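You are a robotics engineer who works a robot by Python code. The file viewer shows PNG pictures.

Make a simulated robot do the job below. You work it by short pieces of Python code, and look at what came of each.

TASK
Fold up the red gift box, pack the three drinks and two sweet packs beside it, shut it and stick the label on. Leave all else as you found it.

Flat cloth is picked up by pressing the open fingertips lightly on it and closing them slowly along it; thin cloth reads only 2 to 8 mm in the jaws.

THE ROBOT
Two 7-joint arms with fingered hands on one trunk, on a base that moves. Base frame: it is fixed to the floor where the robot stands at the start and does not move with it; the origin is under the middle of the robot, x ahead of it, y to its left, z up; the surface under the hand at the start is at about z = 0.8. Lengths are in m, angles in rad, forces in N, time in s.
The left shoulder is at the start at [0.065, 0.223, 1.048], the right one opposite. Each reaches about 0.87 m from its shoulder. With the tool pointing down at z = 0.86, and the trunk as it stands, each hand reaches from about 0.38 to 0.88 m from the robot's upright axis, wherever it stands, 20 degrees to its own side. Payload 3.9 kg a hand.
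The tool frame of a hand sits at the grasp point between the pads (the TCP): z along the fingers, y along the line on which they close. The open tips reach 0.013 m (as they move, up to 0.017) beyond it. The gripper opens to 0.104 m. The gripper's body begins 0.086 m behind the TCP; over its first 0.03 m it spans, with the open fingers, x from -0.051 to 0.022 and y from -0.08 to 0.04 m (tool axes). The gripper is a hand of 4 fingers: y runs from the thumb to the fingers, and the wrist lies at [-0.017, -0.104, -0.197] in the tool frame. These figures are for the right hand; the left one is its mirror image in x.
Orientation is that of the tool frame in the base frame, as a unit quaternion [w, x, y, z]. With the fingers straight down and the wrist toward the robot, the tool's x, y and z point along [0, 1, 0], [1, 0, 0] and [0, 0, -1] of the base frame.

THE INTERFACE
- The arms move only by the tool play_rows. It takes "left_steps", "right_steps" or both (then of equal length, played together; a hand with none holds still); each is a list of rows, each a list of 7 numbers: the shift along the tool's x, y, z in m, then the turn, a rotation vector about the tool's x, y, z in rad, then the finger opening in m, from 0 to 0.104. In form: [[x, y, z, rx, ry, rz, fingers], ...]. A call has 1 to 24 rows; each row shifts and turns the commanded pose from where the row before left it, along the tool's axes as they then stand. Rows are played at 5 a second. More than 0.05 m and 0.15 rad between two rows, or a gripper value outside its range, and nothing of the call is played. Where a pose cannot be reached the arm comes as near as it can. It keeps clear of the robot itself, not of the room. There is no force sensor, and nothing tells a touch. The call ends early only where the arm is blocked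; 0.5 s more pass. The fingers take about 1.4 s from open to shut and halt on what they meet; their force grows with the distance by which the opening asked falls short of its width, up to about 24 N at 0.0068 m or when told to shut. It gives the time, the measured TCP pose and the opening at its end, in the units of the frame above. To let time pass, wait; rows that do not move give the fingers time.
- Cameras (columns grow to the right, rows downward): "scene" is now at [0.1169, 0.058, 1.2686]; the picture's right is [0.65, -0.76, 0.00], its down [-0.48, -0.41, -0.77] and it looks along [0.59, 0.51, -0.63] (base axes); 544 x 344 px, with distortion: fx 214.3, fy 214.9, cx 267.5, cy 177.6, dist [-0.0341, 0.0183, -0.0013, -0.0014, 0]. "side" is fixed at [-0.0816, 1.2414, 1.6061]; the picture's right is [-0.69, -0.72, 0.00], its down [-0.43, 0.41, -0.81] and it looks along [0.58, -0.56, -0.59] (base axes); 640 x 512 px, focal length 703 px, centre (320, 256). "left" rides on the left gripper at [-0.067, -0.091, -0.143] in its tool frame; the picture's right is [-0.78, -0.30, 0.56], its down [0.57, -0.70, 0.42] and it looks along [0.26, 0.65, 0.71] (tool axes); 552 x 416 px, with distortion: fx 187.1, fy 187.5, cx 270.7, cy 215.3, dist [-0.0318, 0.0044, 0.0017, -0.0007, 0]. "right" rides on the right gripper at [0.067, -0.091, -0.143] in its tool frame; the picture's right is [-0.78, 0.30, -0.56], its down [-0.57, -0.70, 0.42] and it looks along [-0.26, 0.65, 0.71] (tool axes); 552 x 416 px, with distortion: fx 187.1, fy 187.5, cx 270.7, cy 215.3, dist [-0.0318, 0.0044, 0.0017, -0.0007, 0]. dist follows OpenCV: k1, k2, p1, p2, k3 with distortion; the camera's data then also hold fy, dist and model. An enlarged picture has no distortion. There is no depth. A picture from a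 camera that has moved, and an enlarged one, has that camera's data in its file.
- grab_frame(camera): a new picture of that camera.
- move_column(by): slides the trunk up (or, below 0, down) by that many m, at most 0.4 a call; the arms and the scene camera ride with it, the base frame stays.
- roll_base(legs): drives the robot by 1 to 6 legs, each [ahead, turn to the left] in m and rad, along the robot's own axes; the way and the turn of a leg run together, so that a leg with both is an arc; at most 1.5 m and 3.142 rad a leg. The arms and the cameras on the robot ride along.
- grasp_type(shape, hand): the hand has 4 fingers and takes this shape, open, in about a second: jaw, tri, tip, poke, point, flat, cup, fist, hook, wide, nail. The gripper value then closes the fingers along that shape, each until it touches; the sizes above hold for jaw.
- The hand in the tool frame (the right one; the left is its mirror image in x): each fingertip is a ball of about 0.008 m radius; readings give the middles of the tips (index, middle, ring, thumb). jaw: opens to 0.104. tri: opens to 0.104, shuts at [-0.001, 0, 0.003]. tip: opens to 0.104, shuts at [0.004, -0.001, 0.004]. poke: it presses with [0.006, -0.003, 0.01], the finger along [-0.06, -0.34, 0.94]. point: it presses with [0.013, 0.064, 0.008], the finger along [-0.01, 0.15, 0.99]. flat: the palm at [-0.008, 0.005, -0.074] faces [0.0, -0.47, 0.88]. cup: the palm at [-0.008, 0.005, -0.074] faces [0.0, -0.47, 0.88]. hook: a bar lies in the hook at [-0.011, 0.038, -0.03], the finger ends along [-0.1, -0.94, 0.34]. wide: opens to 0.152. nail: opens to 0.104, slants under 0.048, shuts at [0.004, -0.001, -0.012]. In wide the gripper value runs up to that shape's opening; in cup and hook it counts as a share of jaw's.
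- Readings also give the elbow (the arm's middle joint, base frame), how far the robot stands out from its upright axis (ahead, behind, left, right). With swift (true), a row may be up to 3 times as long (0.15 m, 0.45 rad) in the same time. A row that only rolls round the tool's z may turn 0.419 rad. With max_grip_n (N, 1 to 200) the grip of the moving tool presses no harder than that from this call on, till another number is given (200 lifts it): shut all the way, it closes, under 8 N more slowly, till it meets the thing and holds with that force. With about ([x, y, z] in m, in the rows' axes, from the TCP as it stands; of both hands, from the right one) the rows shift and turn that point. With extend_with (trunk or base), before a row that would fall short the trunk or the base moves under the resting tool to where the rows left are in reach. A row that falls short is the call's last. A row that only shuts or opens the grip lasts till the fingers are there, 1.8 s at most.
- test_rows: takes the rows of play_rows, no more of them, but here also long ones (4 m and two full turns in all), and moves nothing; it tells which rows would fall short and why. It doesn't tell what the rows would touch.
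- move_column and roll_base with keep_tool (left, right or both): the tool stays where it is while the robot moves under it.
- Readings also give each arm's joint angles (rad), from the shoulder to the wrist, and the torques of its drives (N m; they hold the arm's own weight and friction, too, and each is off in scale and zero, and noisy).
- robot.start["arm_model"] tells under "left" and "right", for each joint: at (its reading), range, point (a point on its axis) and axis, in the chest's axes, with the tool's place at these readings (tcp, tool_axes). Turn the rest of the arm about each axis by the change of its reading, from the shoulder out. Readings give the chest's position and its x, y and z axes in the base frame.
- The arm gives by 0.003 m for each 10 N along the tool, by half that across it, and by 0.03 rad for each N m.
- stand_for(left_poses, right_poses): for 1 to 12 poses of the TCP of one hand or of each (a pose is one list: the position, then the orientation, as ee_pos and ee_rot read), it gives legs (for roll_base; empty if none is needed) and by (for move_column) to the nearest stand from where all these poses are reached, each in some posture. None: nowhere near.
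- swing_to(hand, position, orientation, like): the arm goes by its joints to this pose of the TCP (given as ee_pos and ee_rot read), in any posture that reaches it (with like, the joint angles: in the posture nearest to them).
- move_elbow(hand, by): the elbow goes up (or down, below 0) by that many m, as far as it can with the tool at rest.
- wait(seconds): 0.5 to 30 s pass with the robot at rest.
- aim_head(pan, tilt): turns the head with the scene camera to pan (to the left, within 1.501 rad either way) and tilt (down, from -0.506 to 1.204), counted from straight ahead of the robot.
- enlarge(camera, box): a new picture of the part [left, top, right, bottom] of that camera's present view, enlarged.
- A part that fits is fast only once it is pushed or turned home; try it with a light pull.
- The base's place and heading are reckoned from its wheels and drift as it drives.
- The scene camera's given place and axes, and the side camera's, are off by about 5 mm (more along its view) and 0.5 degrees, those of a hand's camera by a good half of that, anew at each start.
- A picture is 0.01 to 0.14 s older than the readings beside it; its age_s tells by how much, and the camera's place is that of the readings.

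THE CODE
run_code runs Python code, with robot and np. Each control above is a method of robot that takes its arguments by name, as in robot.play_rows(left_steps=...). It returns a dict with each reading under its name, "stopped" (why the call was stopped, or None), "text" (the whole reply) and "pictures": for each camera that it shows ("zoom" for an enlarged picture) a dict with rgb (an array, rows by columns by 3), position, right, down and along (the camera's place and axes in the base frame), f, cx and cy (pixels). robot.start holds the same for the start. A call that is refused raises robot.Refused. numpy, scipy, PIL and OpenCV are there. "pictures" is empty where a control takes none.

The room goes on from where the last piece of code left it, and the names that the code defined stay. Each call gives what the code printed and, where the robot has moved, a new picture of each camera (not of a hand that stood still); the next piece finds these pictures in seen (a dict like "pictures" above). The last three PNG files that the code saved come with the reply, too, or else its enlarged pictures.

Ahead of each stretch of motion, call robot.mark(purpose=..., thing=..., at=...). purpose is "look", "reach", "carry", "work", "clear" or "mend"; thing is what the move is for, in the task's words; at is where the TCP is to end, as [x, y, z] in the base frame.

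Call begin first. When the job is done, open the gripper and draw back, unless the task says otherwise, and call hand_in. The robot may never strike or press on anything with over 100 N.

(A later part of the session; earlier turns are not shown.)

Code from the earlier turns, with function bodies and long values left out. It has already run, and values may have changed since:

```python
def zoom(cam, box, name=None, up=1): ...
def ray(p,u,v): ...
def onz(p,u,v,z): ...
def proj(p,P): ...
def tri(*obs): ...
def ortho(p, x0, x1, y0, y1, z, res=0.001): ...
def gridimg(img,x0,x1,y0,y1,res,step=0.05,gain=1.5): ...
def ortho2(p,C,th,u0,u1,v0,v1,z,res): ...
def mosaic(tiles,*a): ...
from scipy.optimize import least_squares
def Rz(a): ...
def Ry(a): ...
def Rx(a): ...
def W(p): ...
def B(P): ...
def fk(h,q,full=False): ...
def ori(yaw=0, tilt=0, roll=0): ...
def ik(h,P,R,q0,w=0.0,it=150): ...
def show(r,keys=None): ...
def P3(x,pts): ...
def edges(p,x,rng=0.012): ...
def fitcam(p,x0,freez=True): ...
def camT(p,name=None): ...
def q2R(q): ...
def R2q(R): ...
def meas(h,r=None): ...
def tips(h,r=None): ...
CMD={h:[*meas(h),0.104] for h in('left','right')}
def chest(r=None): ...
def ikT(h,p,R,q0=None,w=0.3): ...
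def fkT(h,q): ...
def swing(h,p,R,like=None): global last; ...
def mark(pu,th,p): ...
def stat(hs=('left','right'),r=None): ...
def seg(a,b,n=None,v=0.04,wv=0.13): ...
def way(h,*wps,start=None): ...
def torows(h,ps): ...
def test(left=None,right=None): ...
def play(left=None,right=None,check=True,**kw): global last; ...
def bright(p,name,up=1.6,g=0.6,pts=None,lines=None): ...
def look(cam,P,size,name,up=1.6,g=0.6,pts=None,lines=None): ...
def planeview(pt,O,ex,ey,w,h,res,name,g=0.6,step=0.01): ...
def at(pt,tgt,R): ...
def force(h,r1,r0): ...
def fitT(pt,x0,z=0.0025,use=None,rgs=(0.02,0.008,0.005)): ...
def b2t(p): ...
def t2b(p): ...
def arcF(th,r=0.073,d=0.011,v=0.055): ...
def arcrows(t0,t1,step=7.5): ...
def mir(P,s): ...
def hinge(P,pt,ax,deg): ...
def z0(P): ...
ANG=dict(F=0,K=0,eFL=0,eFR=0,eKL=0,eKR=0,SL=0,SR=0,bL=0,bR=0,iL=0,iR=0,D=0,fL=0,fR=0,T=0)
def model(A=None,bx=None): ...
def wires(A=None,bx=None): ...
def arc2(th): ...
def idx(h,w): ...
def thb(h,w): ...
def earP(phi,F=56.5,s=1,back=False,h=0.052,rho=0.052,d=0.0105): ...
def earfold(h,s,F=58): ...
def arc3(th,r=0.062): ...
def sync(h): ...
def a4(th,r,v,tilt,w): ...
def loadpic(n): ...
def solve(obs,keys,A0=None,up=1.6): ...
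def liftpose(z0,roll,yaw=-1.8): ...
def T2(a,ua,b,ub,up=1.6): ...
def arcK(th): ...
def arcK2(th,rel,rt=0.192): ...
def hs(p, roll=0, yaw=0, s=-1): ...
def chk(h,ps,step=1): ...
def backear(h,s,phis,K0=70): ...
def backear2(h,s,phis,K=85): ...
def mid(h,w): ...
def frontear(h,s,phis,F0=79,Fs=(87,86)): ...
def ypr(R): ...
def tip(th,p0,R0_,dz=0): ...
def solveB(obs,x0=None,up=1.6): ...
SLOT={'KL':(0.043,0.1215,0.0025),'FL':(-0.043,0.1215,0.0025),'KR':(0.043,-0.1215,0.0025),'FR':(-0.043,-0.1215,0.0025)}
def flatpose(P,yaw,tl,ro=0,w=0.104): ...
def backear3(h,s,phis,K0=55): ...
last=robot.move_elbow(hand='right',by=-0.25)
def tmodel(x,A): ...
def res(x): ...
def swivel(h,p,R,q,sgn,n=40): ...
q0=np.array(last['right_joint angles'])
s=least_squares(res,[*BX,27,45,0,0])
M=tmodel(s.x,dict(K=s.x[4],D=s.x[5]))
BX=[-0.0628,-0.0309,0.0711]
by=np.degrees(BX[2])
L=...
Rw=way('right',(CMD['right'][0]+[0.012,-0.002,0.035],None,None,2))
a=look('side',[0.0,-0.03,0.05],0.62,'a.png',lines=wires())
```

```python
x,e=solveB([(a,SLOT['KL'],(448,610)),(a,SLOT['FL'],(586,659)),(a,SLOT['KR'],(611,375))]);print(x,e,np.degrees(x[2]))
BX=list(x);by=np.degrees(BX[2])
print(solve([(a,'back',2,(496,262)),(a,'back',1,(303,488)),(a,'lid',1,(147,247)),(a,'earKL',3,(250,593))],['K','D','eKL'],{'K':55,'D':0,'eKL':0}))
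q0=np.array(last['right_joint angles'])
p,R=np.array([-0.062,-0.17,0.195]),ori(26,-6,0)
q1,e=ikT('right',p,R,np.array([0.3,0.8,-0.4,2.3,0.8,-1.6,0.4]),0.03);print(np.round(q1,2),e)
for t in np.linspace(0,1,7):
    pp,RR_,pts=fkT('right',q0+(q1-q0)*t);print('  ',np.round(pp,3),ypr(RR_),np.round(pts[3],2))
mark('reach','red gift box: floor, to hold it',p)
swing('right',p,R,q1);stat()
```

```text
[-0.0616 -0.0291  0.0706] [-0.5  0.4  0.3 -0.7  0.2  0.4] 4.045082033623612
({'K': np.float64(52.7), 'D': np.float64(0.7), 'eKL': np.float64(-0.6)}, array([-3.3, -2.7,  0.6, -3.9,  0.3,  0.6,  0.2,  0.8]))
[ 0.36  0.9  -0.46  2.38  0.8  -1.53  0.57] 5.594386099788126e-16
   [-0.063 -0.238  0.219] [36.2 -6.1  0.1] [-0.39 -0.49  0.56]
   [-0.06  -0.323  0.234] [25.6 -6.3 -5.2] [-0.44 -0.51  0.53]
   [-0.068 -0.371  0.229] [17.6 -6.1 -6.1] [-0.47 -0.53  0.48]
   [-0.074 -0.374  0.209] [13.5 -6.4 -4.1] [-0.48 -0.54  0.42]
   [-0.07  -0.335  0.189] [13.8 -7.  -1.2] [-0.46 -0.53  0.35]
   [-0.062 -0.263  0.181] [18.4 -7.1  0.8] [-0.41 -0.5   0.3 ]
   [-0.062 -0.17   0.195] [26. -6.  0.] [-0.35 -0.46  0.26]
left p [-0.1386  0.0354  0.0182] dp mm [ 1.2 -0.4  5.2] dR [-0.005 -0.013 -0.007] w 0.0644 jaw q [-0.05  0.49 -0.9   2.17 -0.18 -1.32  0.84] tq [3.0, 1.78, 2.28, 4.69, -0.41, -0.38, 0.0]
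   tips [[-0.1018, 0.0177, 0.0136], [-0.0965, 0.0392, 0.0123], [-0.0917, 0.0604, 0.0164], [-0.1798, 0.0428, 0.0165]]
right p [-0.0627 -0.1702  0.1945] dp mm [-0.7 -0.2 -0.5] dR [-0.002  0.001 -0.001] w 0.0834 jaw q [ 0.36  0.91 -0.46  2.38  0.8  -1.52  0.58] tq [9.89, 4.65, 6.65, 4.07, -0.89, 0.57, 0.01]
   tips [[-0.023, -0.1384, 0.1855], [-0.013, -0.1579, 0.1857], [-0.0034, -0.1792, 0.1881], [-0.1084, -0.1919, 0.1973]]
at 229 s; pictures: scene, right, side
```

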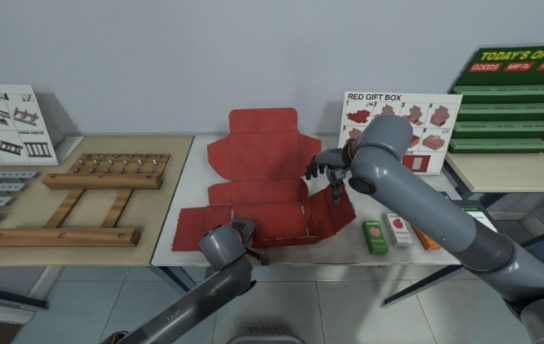

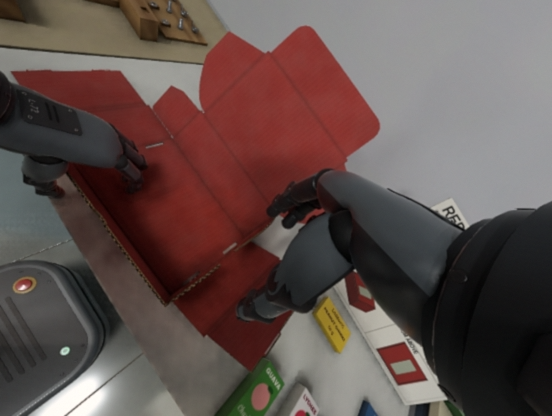

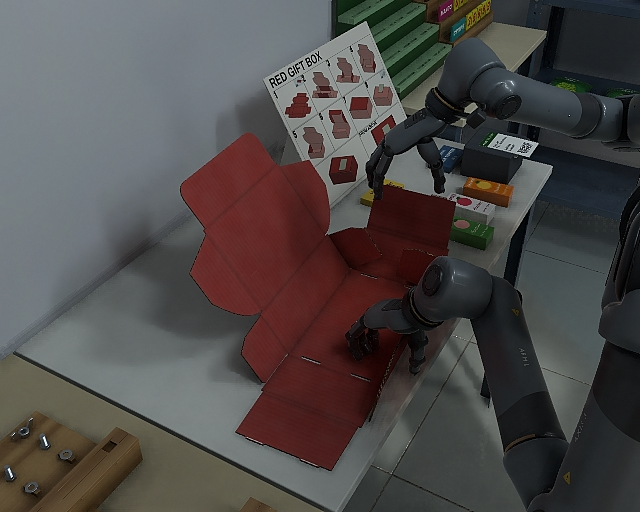

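```python
ANG.update(K=52.5,D=0.7)
RH=ori(by+14,-3,0)
Rw=way('right',(b2t([-0.06,-0.08,0.145]),ori(by+18,-12,0),0.075,3),(b2t([-0.072,-0.07,0.10]),ori(by+15,-11,0),0.07,2),(b2t([-0.072,-0.07,0.025]),RH,0.066,3),(b2t([-0.072,-0.07,0.012]),RH,0.066,1),(b2t([-0.072,-0.07,0.003]),RH,0.066,1))
chk('right',Rw,2)
pl,Rl,_=CMD['left']
e0=backear3('left',1,[-16],K0=52)[0]
L=way('left',(pl+[0,0.002,0.05],ori(by-14,-8,0),0.072,2),(pl+[0.004,0.012,0.105],ori(by-14,-14,0),0.075,2),
      ([-0.05,0.125,0.135],ori(-3,-8,-22),0.062),([0.025,0.205,0.11],hs(46,-4,4,1),0.062),(e0[0]+[-0.012,0.05,0.025],hs(38,-8,7,1),0.062))
chk('left',L,2);print(e0[0])
mark('reach','red gift box: floor, to hold it',Rw[-1][0])
play(None,Rw);stat()
mark('reach','red gift box: back left ear',L[-1][0])
play(L,None);stat()
a=look('side',[0.0,0.05,0.05],0.62,'a.png',lines=wires())
```

```text
[-0.08  -0.151  0.178] 0.082 [ 0.41  0.96 -0.6   2.41  0.77 -1.5   0.71] 0.0 elb [-0.34 -0.46  0.28] wr [-0.142 -0.198  0.388] ring [-0.022 -0.161  0.172] th [-0.125 -0.172  0.183]
[-0.116 -0.113  0.145] 0.075 [ 0.53  0.97 -0.86  2.44  0.69 -1.51  0.94] 0.0 elb [-0.32 -0.46  0.29] wr [-0.166 -0.152  0.359] ring [-0.062 -0.127  0.136] th [-0.158 -0.13   0.152]
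[-0.128 -0.104  0.1  ] 0.07 [ 0.5   0.97 -1.02  2.41  0.51 -1.42  1.05] 0.0 elb [-0.33 -0.46  0.28] wr [-0.184 -0.141  0.313] ring [-0.078 -0.121  0.092] th [-0.17  -0.118  0.106]
[-0.128 -0.104  0.05 ] 0.067 [ 0.38  0.95 -1.11  2.33  0.24 -1.26  1.08] 0.0 elb [-0.36 -0.46  0.26] wr [-0.203 -0.147  0.256] ring [-0.079 -0.122  0.046] th [-0.169 -0.117  0.052]
[-0.128 -0.104  0.012] 0.066 [ 0.28  0.9  -1.13  2.23  0.09 -1.16  1.09] 0.0 elb [-0.38 -0.45  0.24] wr [-0.213 -0.149  0.214] ring [-0.079 -0.123  0.01 ] th [-0.168 -0.117  0.012]
[-0.128 -0.104  0.003] 0.066 [ 0.26  0.89 -1.13  2.2   0.07 -1.14  1.08] 0.0 elb [-0.39 -0.45  0.24] wr [-0.213 -0.149  0.205] ring [-0.079 -0.123  0.001] th [-0.168 -0.117  0.003]
[-0.14   0.037  0.038] 0.069 [-0.02  0.46 -0.86  2.22 -0.1  -1.45  0.79] 0.0 elb [-0.46  0.31  0.16] wr [-0.221  0.068  0.244] ring [-0.092  0.062  0.034] th [-0.183  0.044  0.04 ]
[-0.138  0.043  0.09 ] 0.073 [ 0.09  0.41 -0.78  2.31  0.06 -1.71  0.74] 0.0 elb [-0.42  0.3   0.16] wr [-0.199  0.071  0.303] ring [-0.089  0.068  0.082] th [-0.182  0.051  0.097]
[-0.114  0.067  0.122] 0.072 [ 0.17  0.52 -0.63  2.35  0.32 -1.72  0.81] 0.0 elb [-0.39  0.33  0.18] wr [-0.169  0.111  0.334] ring [-0.068  0.093  0.11 ] th [-0.158  0.073  0.129]
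[-0.071  0.106  0.131] 0.065 [ 0.13  0.69 -0.44  2.32  0.58 -1.47  0.87] 0.0 elb [-0.41  0.37  0.2 ] wr [-0.139  0.184  0.329] ring [-0.03   0.134  0.115] th [-0.113  0.109  0.135]
[-0.031  0.145  0.129] 0.062 [ 0.05  0.76 -0.28  2.22  0.78 -1.18  0.8 ] 0.0 elb [-0.43  0.39  0.21] wr [-0.116  0.255  0.304] ring [0.008 0.172 0.11 ] th [-0.071  0.146  0.13 ]
[0.006 0.185 0.116] 0.062 [-0.    0.76 -0.16  2.04  1.03 -0.92  0.6 ] 0.0 elb [-0.44  0.4   0.22] wr [-0.098  0.322  0.258] ring [0.046 0.21  0.097] th [-0.034  0.184  0.114]
[0.048 0.207 0.095] 0.062 [ 0.08  0.72 -0.13  1.79  1.32 -0.81  0.3 ] 0.0 elb [-0.42  0.39  0.21] wr [-0.065  0.364  0.207] ring [0.089 0.229 0.075] th [0.008 0.206 0.09 ]
[0.094 0.212 0.065] 0.062 [ 0.26  0.6  -0.1   1.43  1.55 -0.87 -0.04] 0.0 elb [-0.36  0.36  0.2 ] wr [-0.016  0.383  0.157] ring [0.137 0.23  0.045] th [0.054 0.212 0.058]
[0.1058 0.1622 0.0399]
left p [-0.1408  0.0361  0.016 ] dp mm [-1.1  0.3  3. ] dR [-0.003 -0.015  0.   ] w 0.0643 jaw q [-0.05  0.49 -0.89  2.17 -0.18 -1.32  0.84] tq [3.43, -0.17, 0.92, 5.62, -0.15, 0.25, 0.02]
   tips [[-0.1024, 0.0179, 0.0106], [-0.0993, 0.0395, 0.0118], [-0.0962, 0.0615, 0.0133], [-0.1809, 0.0435, 0.0148]]
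right p [-0.126  -0.1035  0.015 ] dp mm [ 2.5  0.5 12. ] dR [ 0.016 -0.039 -0.005] w 0.0624 jaw q [ 0.11  0.78 -0.98  2.21  0.01 -1.16  0.93] tq [-0.93, 3.2, -1.93, -0.16, 2.26, -0.54, -0.3]
   tips [[-0.0916, -0.0819, 0.011], [-0.0866, -0.1028, 0.0115], [-0.0771, -0.1224, 0.0145], [-0.1667, -0.1159, 0.0143]]
left p [0.0945 0.2128 0.0657] dp mm [0.7 0.5 0.8] dR [-0.005 -0.002 -0.002] w 0.0621 jaw q [ 0.29  0.31  0.2   1.4   1.25 -1.11 -0.1 ] tq [14.96, 6.19, 2.58, 8.01, 0.49, 0.44, -0.06]
   tips [[0.132, 0.2011, 0.0766], [0.1354, 0.2143, 0.0601], [0.1378, 0.2294, 0.045], [0.0539, 0.2127, 0.0577]]
right p [-0.127  -0.1024  0.0151] dp mm [ 1.5  1.6 12.1] dR [ 0.008 -0.044 -0.002] w 0.0642 jaw q [ 0.11  0.78 -0.98  2.22 -0.   -1.16  0.93] tq [0.75, 2.59, -1.13, -0.96, 2.04, -0.2, -0.1]
   tips [[-0.0909, -0.0794, 0.0104], [-0.0847, -0.0998, 0.0102], [-0.078, -0.1212, 0.0151], [-0.1676, -0.115, 0.0142]]
at 236 s; pictures: scene, right, left, side, a.png
```

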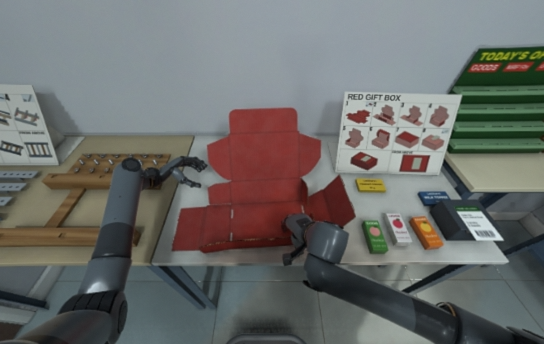

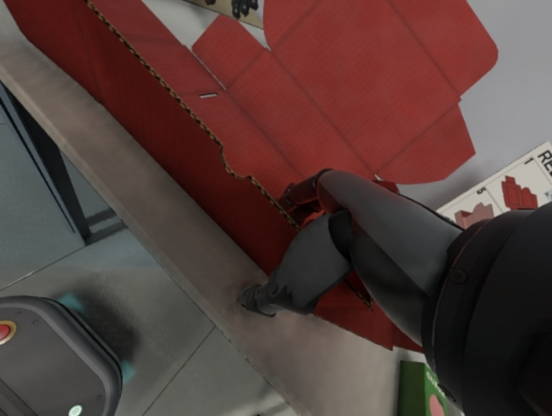

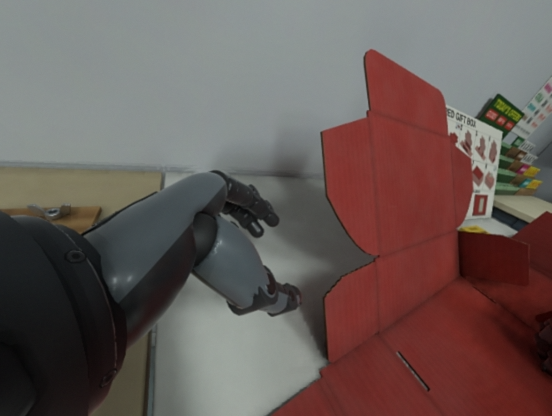

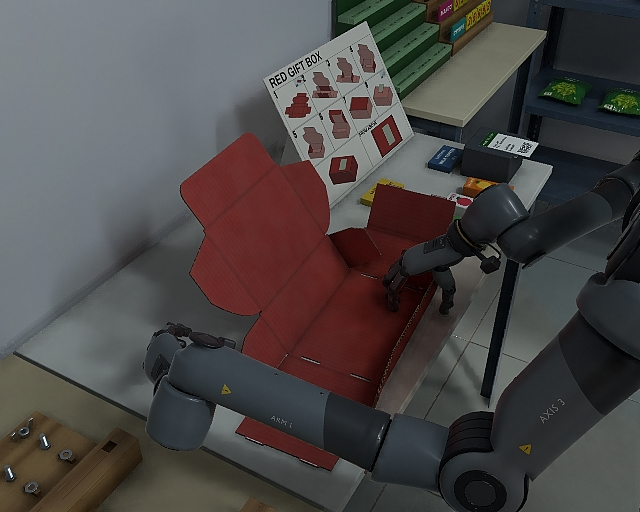

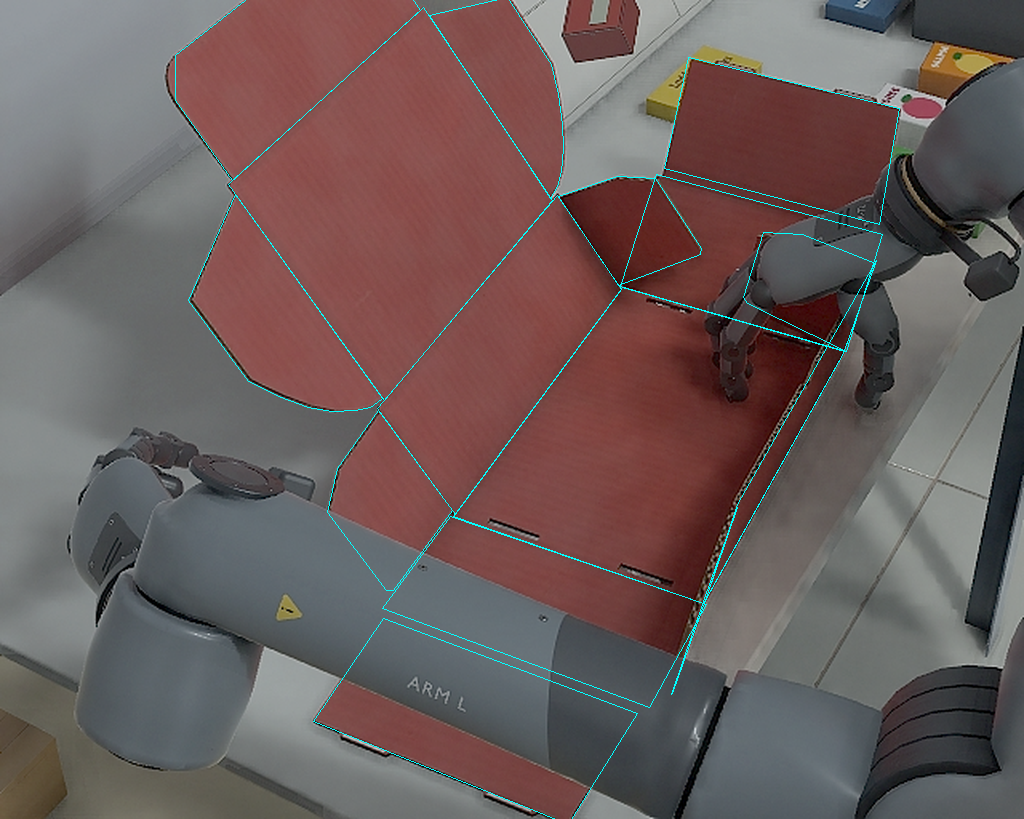

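```python
def wristax(h,q):
    c,A=chest();p,R,pts,ax=fk(h,q,True);return c+pts@A.T,ax@A.T
P,Ax=wristax('left',np.array(last['left_joint angles']));print(P[4:].round(3),Ax[4:].round(2))
for t in (-0.1,-0.08,-0.06,-0.04,0,0.04,0.06,0.08,0.1): print(t,(proj(a,P[5]+t*Ax[5])[0]*1.6).round(),(P[5]+t*Ax[5]).round(3))
d=np.linalg.norm(P[5]-a['position']);print('px per m',a['f']*1.6/((P[5]-a['position'])@a['along']))
```

```text
[[-0.246  0.313  0.166]
 [-0.017  0.382  0.156]
 [ 0.018  0.345  0.134]] [[-0.97 -0.15 -0.18]
 [-0.06 -0.56  0.83]
 [-0.63  0.67  0.4 ]]
-0.1 [ 97. 868.] [-0.01   0.438  0.074]
-0.08 [111. 828.] [-0.011  0.427  0.09 ]
-0.06 [124. 788.] [-0.013  0.415  0.107]
-0.04 [138. 748.] [-0.014  0.404  0.123]
0 [166. 667.] [-0.017  0.382  0.156]
0.04 [193. 585.] [-0.019  0.36   0.189]
0.06 [208. 544.] [-0.02   0.348  0.206]
0.08 [222. 503.] [-0.022  0.337  0.222]
0.1 [236. 461.] [-0.023  0.326  0.239]
px per m 2239.8016114685547
at 236 s; pictures: none, as the robot has not moved
```

```python
ps=backear3('left',1,[-16,-5,5,15,27,40,52,64,76,88,100],K0=52)
L=way('left',ps[0]+(2,))+ps[1:]
chk('left',L,3)
mark('work','red gift box: back left ear',L[-1][0])
play(L,None);stat()
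b=look('scene',b2t([0.05,0.12,0.05]),0.4,'b.png');a=look('side',[0.0,0.05,0.05],0.5,'a.png')
```

```text
[0.1   0.187 0.052] 0.062 [ 0.32  0.3   0.17  1.32  1.32 -1.07 -0.14] 0.0 elb [-0.35  0.28  0.18] wr [-0.008  0.365  0.133] ring [0.143 0.203 0.031] th [0.06  0.187 0.045]
[0.086 0.167 0.054] 0.062 [ 0.26  0.32  0.11  1.38  1.41 -1.02 -0.1 ] 0.0 elb [-0.36  0.29  0.17] wr [-0.021  0.351  0.123] ring [0.129 0.181 0.031] th [0.046 0.166 0.048]
[0.044 0.157 0.069] 0.062 [ 0.08  0.35  0.04  1.64  1.37 -0.95  0.16] 0.0 elb [-0.42  0.3   0.16] wr [-0.069  0.338  0.136] ring [0.084 0.173 0.04 ] th [0.004 0.154 0.066]
[0.015 0.128 0.069] 0.062 [-0.03  0.37 -0.05  1.78  1.32 -0.86  0.35] 0.0 elb [-0.45  0.3   0.16] wr [-0.099  0.309  0.134] ring [0.052 0.144 0.037] th [-0.024  0.123  0.071]
[0.001 0.104 0.065] 0.049 [-0.06  0.37 -0.11  1.82  1.31 -0.81  0.41] 0.0 elb [-0.46  0.3   0.16] wr [-0.112  0.287  0.125] ring [0.03  0.117 0.031] th [-0.032  0.099  0.067]
left p [0.0019 0.1035 0.065 ] dp mm [ 0.7 -0.2  0.1] dR [-0.001 -0.002 -0.001] w 0.051 jaw q [-0.07  0.24 -0.03  1.83  1.23 -0.92  0.37] tq [9.52, 2.4, 1.66, 8.65, 0.54, 0.45, -0.06]
   tips [[0.0361, 0.0995, 0.0704], [0.0326, 0.1062, 0.0507], [0.0314, 0.1158, 0.0317], [-0.0338, 0.0983, 0.0671]]
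right p [-0.1217 -0.1013  0.0153] dp mm [ 6.8  2.7 12.3] dR [ 0.015 -0.046  0.002] w 0.0556 jaw q [ 0.11  0.78 -0.98  2.21  0.   -1.15  0.93] tq [-3.02, 4.66, -3.6, 0.1, 2.88, -1.73, -0.29]
   tips [[-0.0898, -0.08, 0.0111], [-0.0841, -0.0995, 0.0124], [-0.0844, -0.1234, 0.0139], [-0.1563, -0.1129, 0.013]]
at 239 s; pictures: scene, right, left, side, b.png, a.png
```

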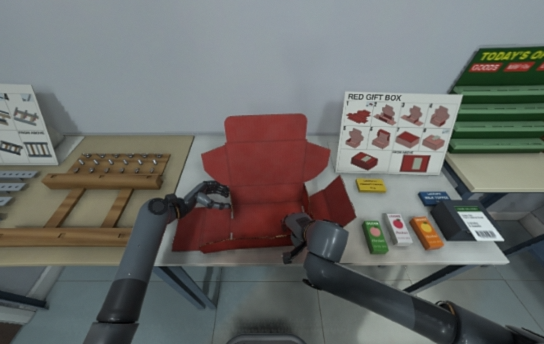

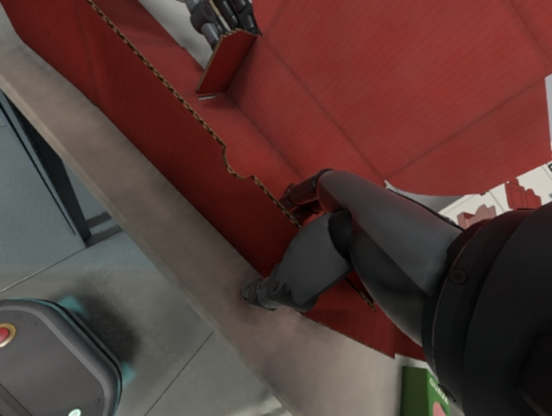

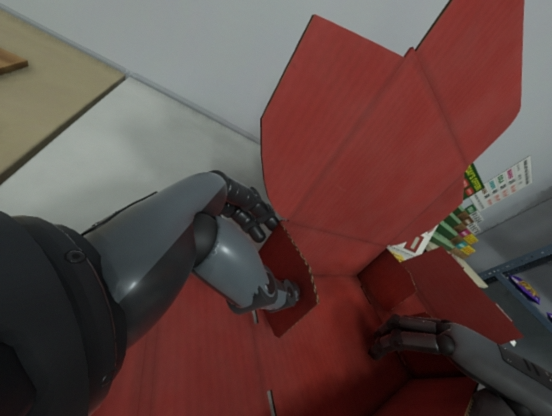

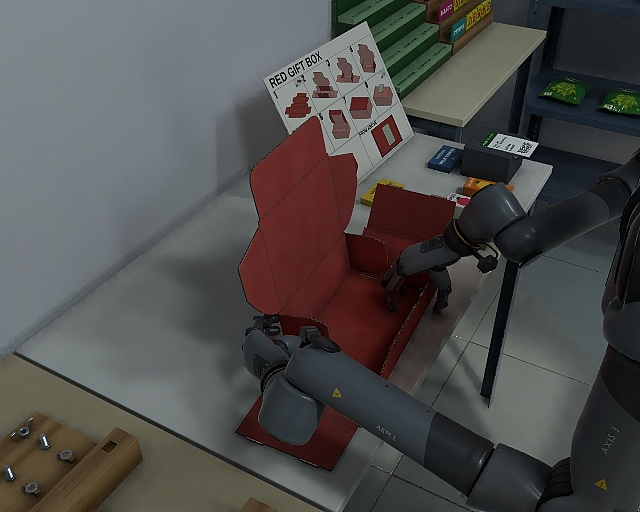

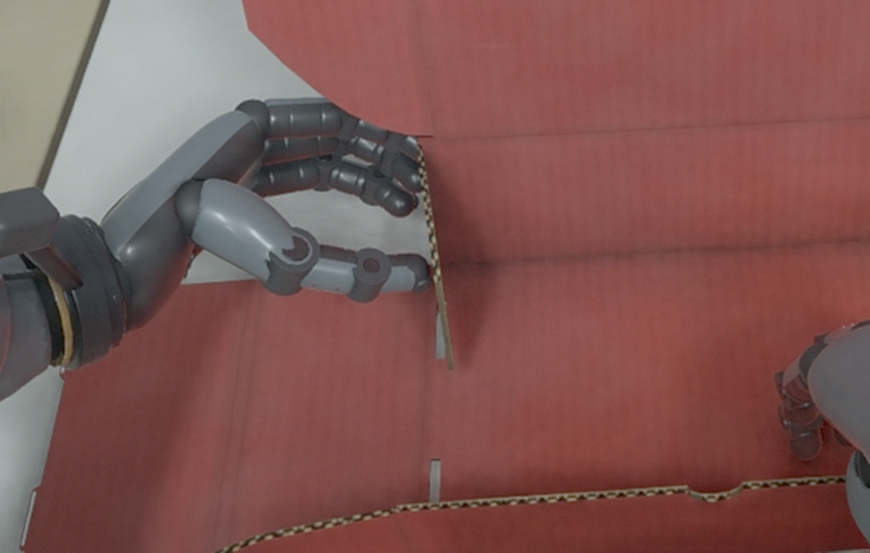

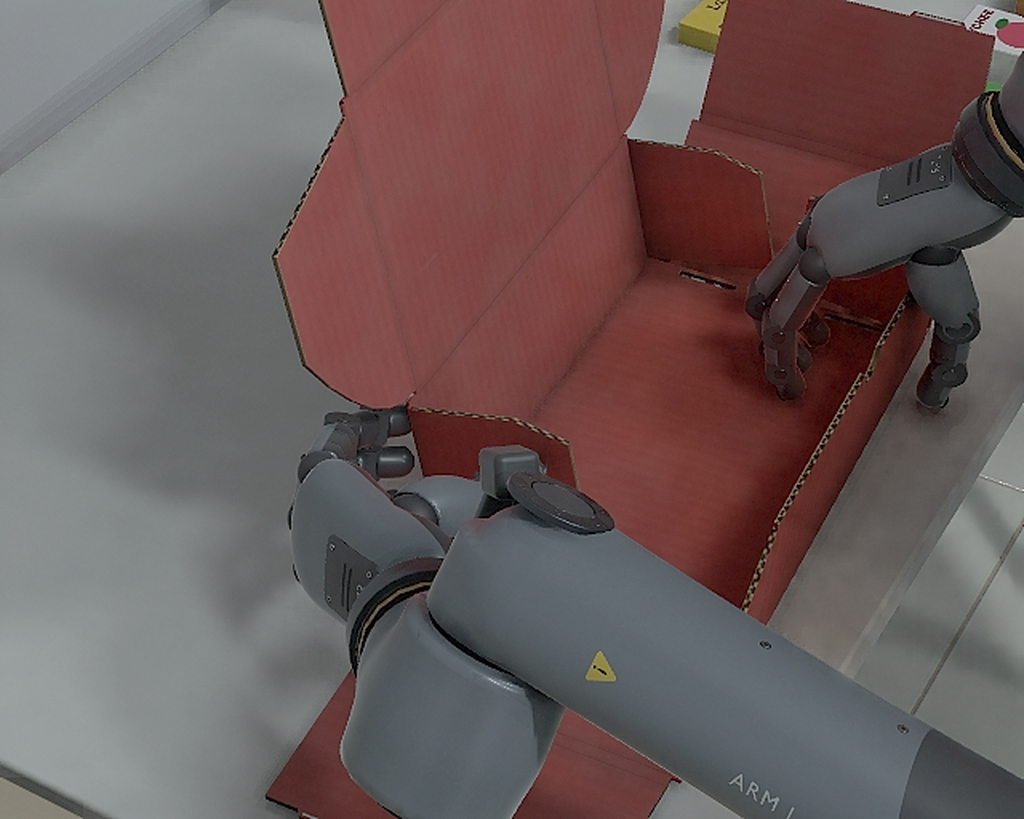

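```python
L=backear3('left',1,[108,118,128,138,148,157,164,168,168],K0=52)
print([round(p[2],4) for p in L])
play(L,None,max_grip_n=12);stat()
b=look('scene',b2t([0.05,0.09,0.05]),0.35,'b.png')
```

```text
[np.float64(0.0471), np.float64(0.043), np.float64(0.0377), np.float64(0.0321), np.float64(0.0259), np.float64(0.0198), np.float64(0.0149), np.float64(0.0121), np.float64(0.0121)]
left p [0.0147 0.0638 0.058 ] dp mm [-0.8 -1.   0.8] dR [ 0.002 -0.003 -0.005] w 0.0155 jaw q [-0.03  0.21 -0.11  1.77  1.21 -0.83  0.39] tq [9.0, 1.01, 1.27, 8.49, 0.3, 0.39, -0.07]
   tips [[0.0303, 0.0591, 0.0632], [0.0279, 0.0641, 0.0449], [0.0307, 0.0741, 0.0266], [0.004, 0.062, 0.0579]]
right p [-0.1218 -0.1013  0.0153] dp mm [ 6.7  2.7 12.3] dR [ 0.015 -0.046  0.002] w 0.0561 jaw q [ 0.11  0.78 -0.98  2.21  0.   -1.15  0.93] tq [-2.77, 4.71, -3.63, -0.65, 2.8, -1.75, -0.28]
   tips [[-0.0899, -0.08, 0.0111], [-0.0842, -0.0995, 0.0124], [-0.0845, -0.1234, 0.0139], [-0.1567, -0.1128, 0.0127]]
at 242 s; pictures: scene, left, side, b.png
```

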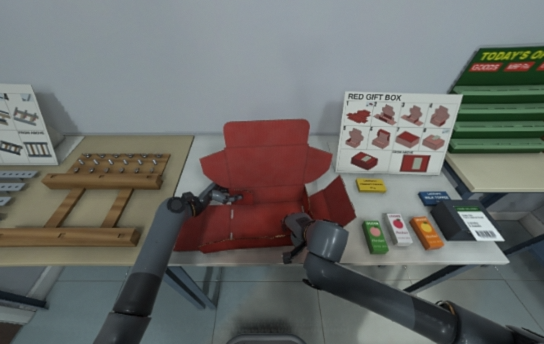

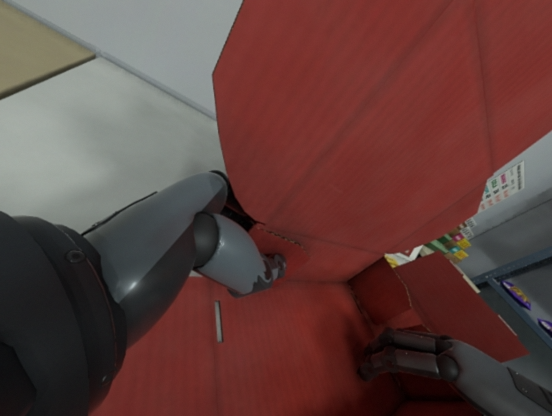

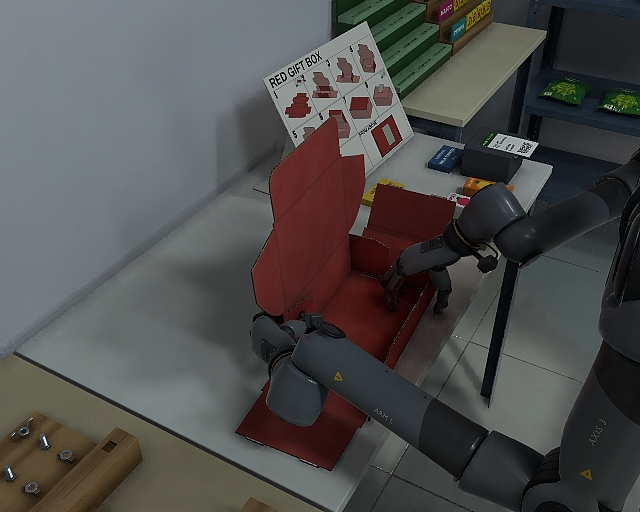

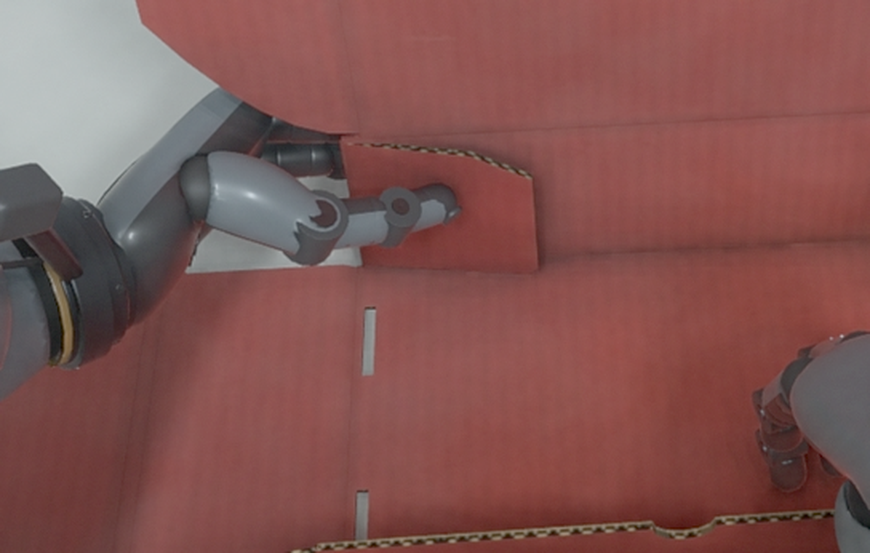

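```python
def bear(h,s,phi,K,w=None):
    a=np.radians(phi);rho=np.interp(phi,[0,90,130,170],[0.062,0.058,0.048,0.042]);n=rho*np.sin(a)-0.0105*np.cos(a)
    w=w or (0.062 if phi<100 else min(0.060,n+0.0105-0.0175))
    R=hs(np.interp(phi,[0,60,120],[30,24,18]),np.interp(K,[50,84],[12,5]),0,s)
    return (at(thb(h,w),earP(phi,K,s,True,h=0.055,rho=rho),R),R,w)
L=[bear('left',1,173,84,0.007)]*2+[bear('left',1,*x) for x in ((160,84),(146,80),(132,73),(120,64),(110,57),(96,53),(76,52))]
def fear(h,s,phis,F0=80,Fs=(87,88),dy=0):
    out=[]
    for phi in phis:
        F=np.interp(phi,[0,20,70,110],[F0,Fs[0],Fs[0],Fs[1]]);a=np.radians(phi)
        rho=np.interp(phi,[-10,40,90,130,170],[0.056,0.058,0.056,0.048,0.042]);n=rho*np.sin(a)-0.0105*np.cos(a)
        w=np.interp(phi,[0,40,90],[0.08,0.08,0.06]) if phi<=90 else min(0.058,n+0.0105-0.0175)
        R=hs(np.interp(phi,[0,60,120],[27,24,20]),np.interp(phi,[0,60],[-8,-3]),np.interp(phi,[0,40,90,120],[-8+dy,dy,dy/2,0]),s)
        out.append((at(idx(h,w),earP(phi,F,s,False,h=0.058,rho=rho),R),R,w))
    return out
f0=fear('left',1,[-24],dy=-6)[0]
L2=way('left',(b2t([0.03,0.2,0.075]),hs(30,4,0,1),0.07),(b2t([-0.08,0.245,0.07]),hs(34,-4,-8,1),0.075),(f0[0]+[0.005,0.05,0.012],hs(31,-8,-14,1),0.08),f0,start=L[-1])
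F1=fear('left',1,[-12,0,12,25,38,50,62,75,88,100],dy=-6)
chk('left',L+L2+F1,2)
mark('clear','red gift box: back left ear',L[-1][0])
play(L,None);stat(['left'])
test(L2+F1)
b=look('scene',b2t([0.02,0.1,0.05]),0.4,'b.png')
```

```text
[0.016 0.064 0.057] 0.007 [-0.02  0.25 -0.14  1.76  1.23 -0.79  0.4 ] 0.0 elb [-0.45  0.27  0.15] wr [-0.097  0.248  0.111] ring [0.024 0.074 0.025] th [0.004 0.06  0.057]
[0.012 0.066 0.057] 0.018 [-0.03  0.32 -0.18  1.78  1.27 -0.74  0.43] 0.0 elb [-0.45  0.29  0.15] wr [-0.101  0.251  0.111] ring [0.026 0.078 0.025] th [-0.005  0.063  0.058]
[0.014 0.08  0.063] 0.035 [-0.02  0.38 -0.19  1.79  1.3  -0.75  0.49] 0.0 elb [-0.45  0.3   0.16] wr [-0.097  0.265  0.121] ring [0.035 0.091 0.029] th [-0.012  0.076  0.066]
[0.028 0.097 0.071] 0.046 [ 0.04  0.44 -0.19  1.76  1.3  -0.79  0.58] 0.0 elb [-0.43  0.32  0.16] wr [-0.079  0.281  0.137] ring [0.052 0.109 0.035] th [-0.003  0.092  0.076]
[0.039 0.13  0.071] 0.062 [ 0.08  0.51 -0.16  1.71  1.34 -0.84  0.58] 0.0 elb [-0.41  0.34  0.18] wr [-0.064  0.311  0.15 ] ring [0.07  0.145 0.033] th [0.    0.125 0.078]
[-0.017  0.158  0.074] 0.067 [-0.12  0.58 -0.1   1.93  1.32 -0.81  0.51] 0.0 elb [-0.48  0.36  0.18] wr [-0.126  0.333  0.161] ring [0.019 0.176 0.04 ] th [-0.06   0.153  0.077]
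[-0.083  0.185  0.073] 0.072 [-0.39  0.6  -0.02  2.14  1.3  -0.74  0.41] 0.0 elb [-0.56  0.36  0.2 ] wr [-0.206  0.348  0.164] ring [-0.043  0.207  0.044] th [-0.128  0.177  0.073]
[-0.159  0.21   0.07 ] 0.075 [-0.72  0.51  0.08  2.32  1.35 -0.65  0.18] 0.0 elb [-0.65  0.33  0.23] wr [-0.303  0.355  0.158] ring [-0.116  0.238  0.046] th [-0.204  0.198  0.065]
[-0.212  0.188  0.057] 0.078 [-0.92  0.36  0.06  2.38  1.46 -0.59 -0.1 ] 0.0 elb [-0.7   0.28  0.25] wr [-0.37   0.325  0.134] ring [-0.168  0.219  0.034] th [-0.257  0.173  0.05 ]
[-0.241  0.152  0.044] 0.08 [-1.02  0.3  -0.03  2.37  1.61 -0.54 -0.34] 0.0 elb [-0.72  0.25  0.27] wr [-0.405  0.288  0.109] ring [-0.197  0.183  0.022] th [-0.286  0.135  0.036]
[-0.233  0.134  0.04 ] 0.08 [-0.98  0.38 -0.1   2.34  1.68 -0.44 -0.36] 0.0 elb [-0.71  0.27  0.26] wr [-0.398  0.272  0.099] ring [-0.189  0.164  0.017] th [-0.279  0.117  0.032]
[-0.207  0.143  0.045] 0.08 [-0.87  0.5  -0.1   2.32  1.65 -0.4  -0.21] 0.0 elb [-0.68  0.31  0.25] wr [-0.365  0.289  0.104] ring [-0.161  0.171  0.021] th [-0.253  0.127  0.038]
[-0.178  0.143  0.048] 0.08 [-0.72  0.58 -0.1   2.26  1.63 -0.47 -0.06] 0.0 elb [-0.65  0.34  0.24] wr [-0.32   0.305  0.107] ring [-0.131  0.166  0.022] th [-0.226  0.132  0.043]
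[-0.155  0.13   0.051] 0.071 [-0.62  0.62 -0.15  2.23  1.55 -0.45  0.09] 0.0 elb [-0.62  0.35  0.23] wr [-0.29   0.298  0.109] ring [-0.113  0.15   0.023] th [-0.199  0.121  0.048]
[-0.138  0.108  0.052] 0.061 [-0.53  0.62 -0.22  2.19  1.53 -0.44  0.13] 0.0 elb [-0.6   0.36  0.21] wr [-0.268  0.282  0.104] ring [-0.1    0.126  0.023] th [-0.176  0.101  0.049]
[-0.131  0.098  0.052] 0.048 [-0.49  0.62 -0.24  2.17  1.53 -0.44  0.13] 0.0 elb [-0.58  0.36  0.21] wr [-0.257  0.275  0.102] ring [-0.099  0.114  0.023] th [-0.163  0.092  0.049]
left p [0.0384 0.1307 0.0716] dp mm [-1.   0.6  0.9] dR [-0.003 -0.     0.004] w 0.0617 jaw q [ 0.07  0.34 -0.03  1.72  1.22 -0.98  0.53] tq [11.6, 3.48, 2.94, 8.21, 0.12, 0.74, -0.06]
   tips [[0.0773, 0.1271, 0.0711], [0.0733, 0.1339, 0.0522], [0.0702, 0.1454, 0.0333], [0.0015, 0.1249, 0.0789]]
left every row is in reach
left fingertips at the last pose, as now bent (base frame): [[0.444, 0.681, 0.862], [0.443, 0.689, 0.843], [0.441, 0.7, 0.824], [0.372, 0.655, 0.849]]
at 244 s; pictures: scene, left, side, b.png
```

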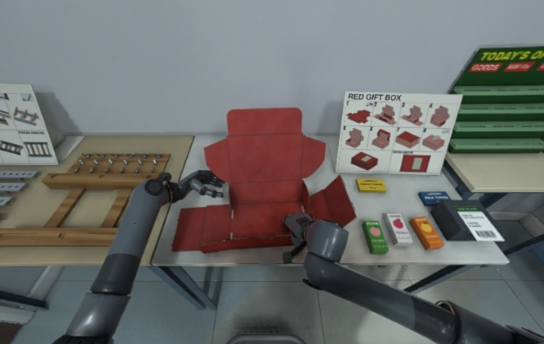

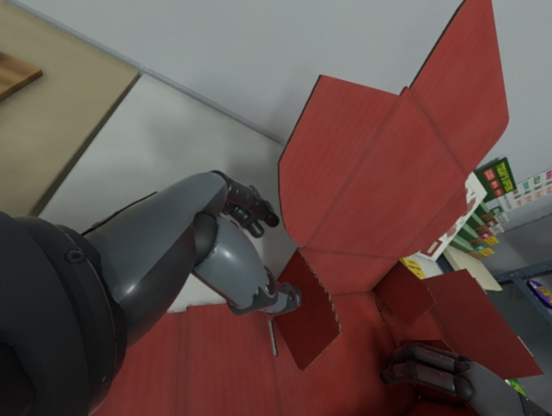

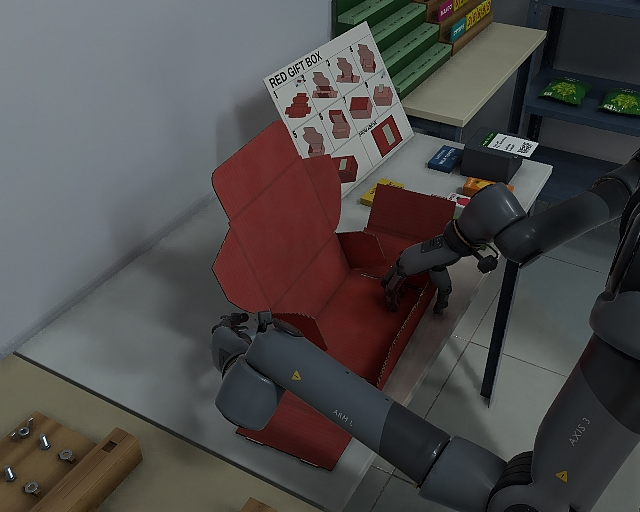

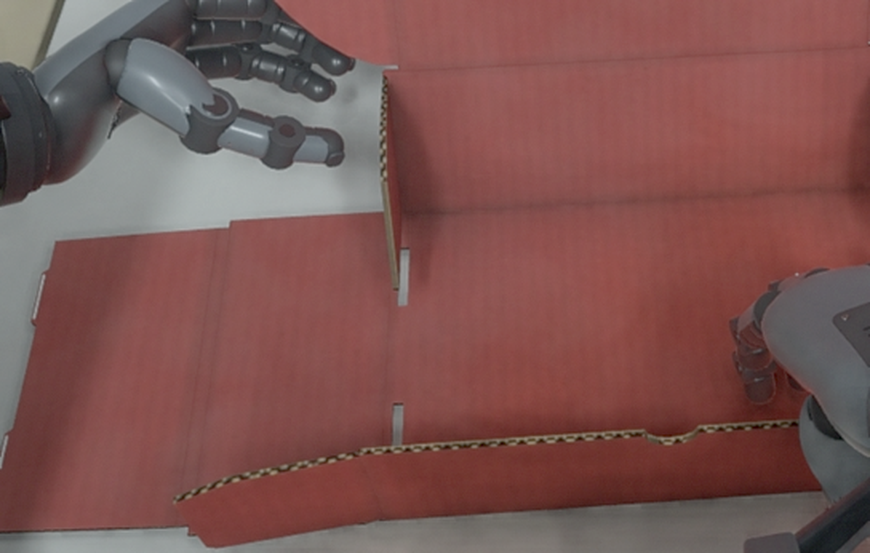

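```python
L2=way('left',(CMD['left'][0]+[-0.008,0.04,-0.002],None,0.066,1),(b2t([0.02,0.215,0.072]),hs(30,4,0,1),0.07),(b2t([-0.08,0.245,0.07]),hs(34,-4,-8,1),0.075),(f0[0]+[0.005,0.05,0.012],hs(31,-8,-14,1),0.08),f0)
mark('reach','red gift box: front left ear',f0[0])
play(L2,None)
mark('work','red gift box: front left ear',F1[-1][0])
play(F1,None);stat()
b=look('scene',b2t([-0.04,0.1,0.05]),0.4,'b.png')
```

```text
left p [-0.1325  0.0967  0.0528] dp mm [-1.6 -1.4  0.7] dR [ 0.004 -0.005  0.001] w 0.0483 jaw q [-0.53  0.38 -0.13  2.16  1.41 -0.66  0.1 ] tq [2.52, 2.68, 1.9, 8.0, 0.25, 0.34, -0.04]
   tips [[-0.0993, 0.0922, 0.0614], [-0.1001, 0.1, 0.0428], [-0.1002, 0.1118, 0.025], [-0.1649, 0.0897, 0.0499]]
right p [-0.1262 -0.1016  0.0157] dp mm [ 2.3  2.4 12.7] dR [ 0.013 -0.044 -0.002] w 0.0652 jaw q [ 0.11  0.78 -0.98  2.22  0.   -1.16  0.93] tq [0.95, 3.2, -1.07, -0.89, 1.97, -0.63, -0.24]
   tips [[-0.0909, -0.0789, 0.0108], [-0.0848, -0.1004, 0.0134], [-0.0773, -0.1208, 0.0156], [-0.1662, -0.1146, 0.0128]]
at 251 s; pictures: scene, right, left, side, b.png
```

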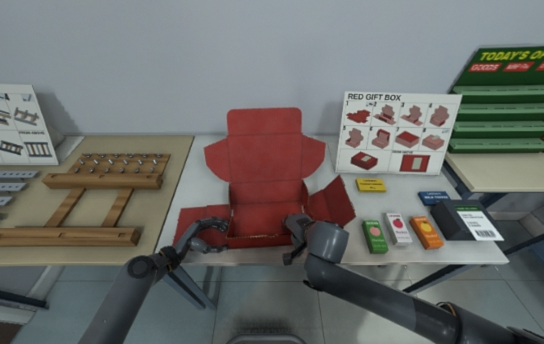

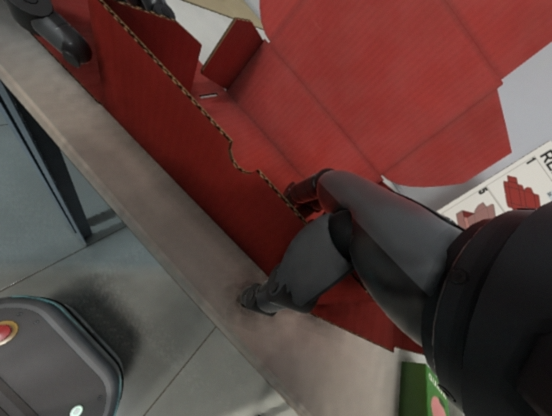

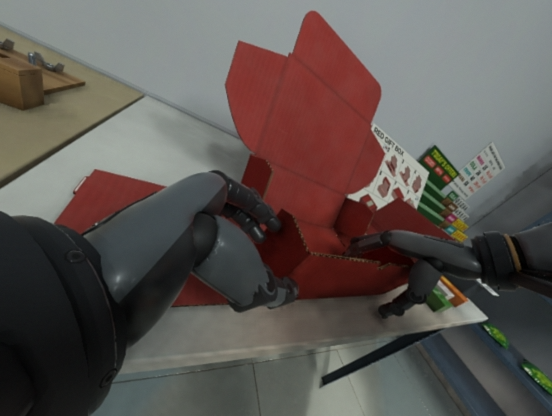

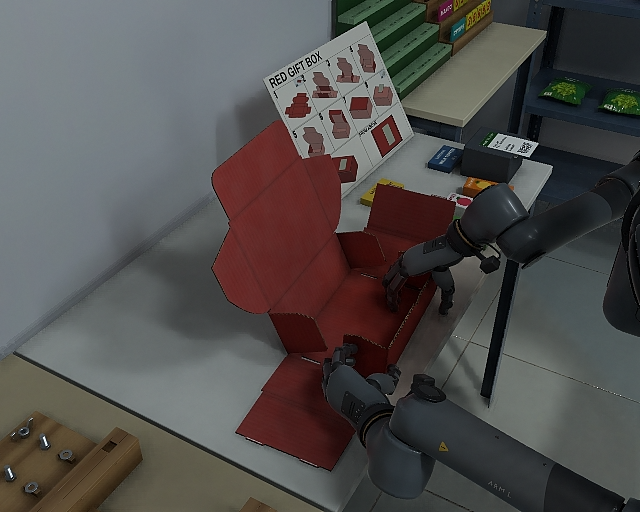

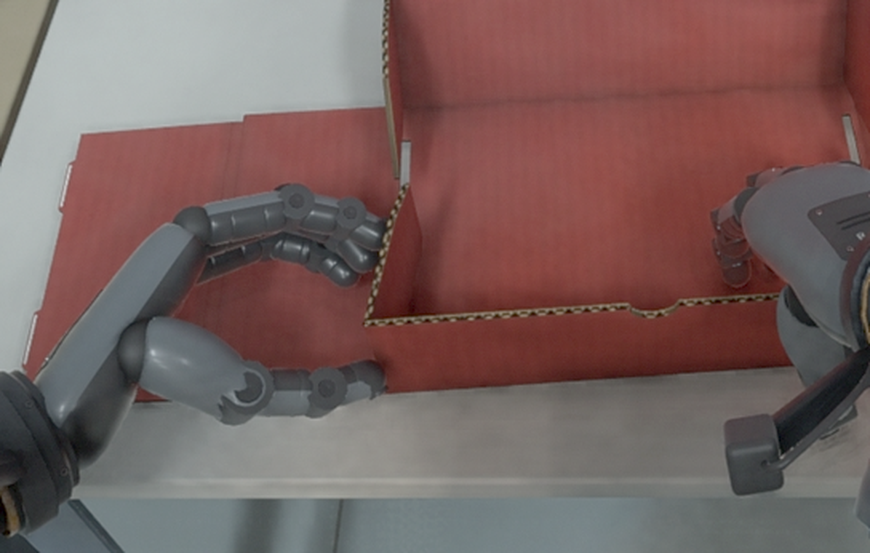

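```python
L=fear('left',1,[110,120,130,140,150,158,164,164],Fs=(88,88),dy=-6)
play(L,None);stat(['left'])
b=look('scene',b2t([-0.04,0.08,0.05]),0.35,'b.png')
L=fear('left',1,[150,138,125,112,100,88,76],Fs=(86,84),dy=-6)
mark('clear','red gift box: front left ear',L[-1][0])
play(L,None);stat(['left'])
c=look('scene',b2t([-0.0,0.08,0.05]),0.4,'c.png');a=look('side',b2t([-0.0,0.0,0.05]),0.55,'a.png')
```

```text
left p [-0.1445  0.0598  0.0534] dp mm [-0.3  1.7  0.5] dR [-0.002 -0.004  0.003] w 0.0172 jaw q [-0.54  0.35 -0.22  2.18  1.36 -0.63  0.1 ] tq [2.75, 0.88, 0.92, 8.43, 0.44, 0.39, -0.08]
   tips [[-0.1323, 0.0552, 0.0605], [-0.13, 0.0621, 0.0428], [-0.1308, 0.0719, 0.0246], [-0.1537, 0.0582, 0.0527]]
left p [-0.1464  0.1186  0.0534] dp mm [-0.3 -0.3  0.8] dR [ 0.    -0.005 -0.   ] w 0.0615 jaw q [-0.6   0.4  -0.1   2.21  1.43 -0.64  0.08] tq [1.83, 2.82, 2.23, 7.8, 0.33, 0.4, -0.08]
   tips [[-0.1065, 0.117, 0.063], [-0.1059, 0.1251, 0.0443], [-0.1058, 0.1373, 0.0252], [-0.1867, 0.1107, 0.0493]]
at 255 s; pictures: scene, left, side, b.png, c.png, a.png
```

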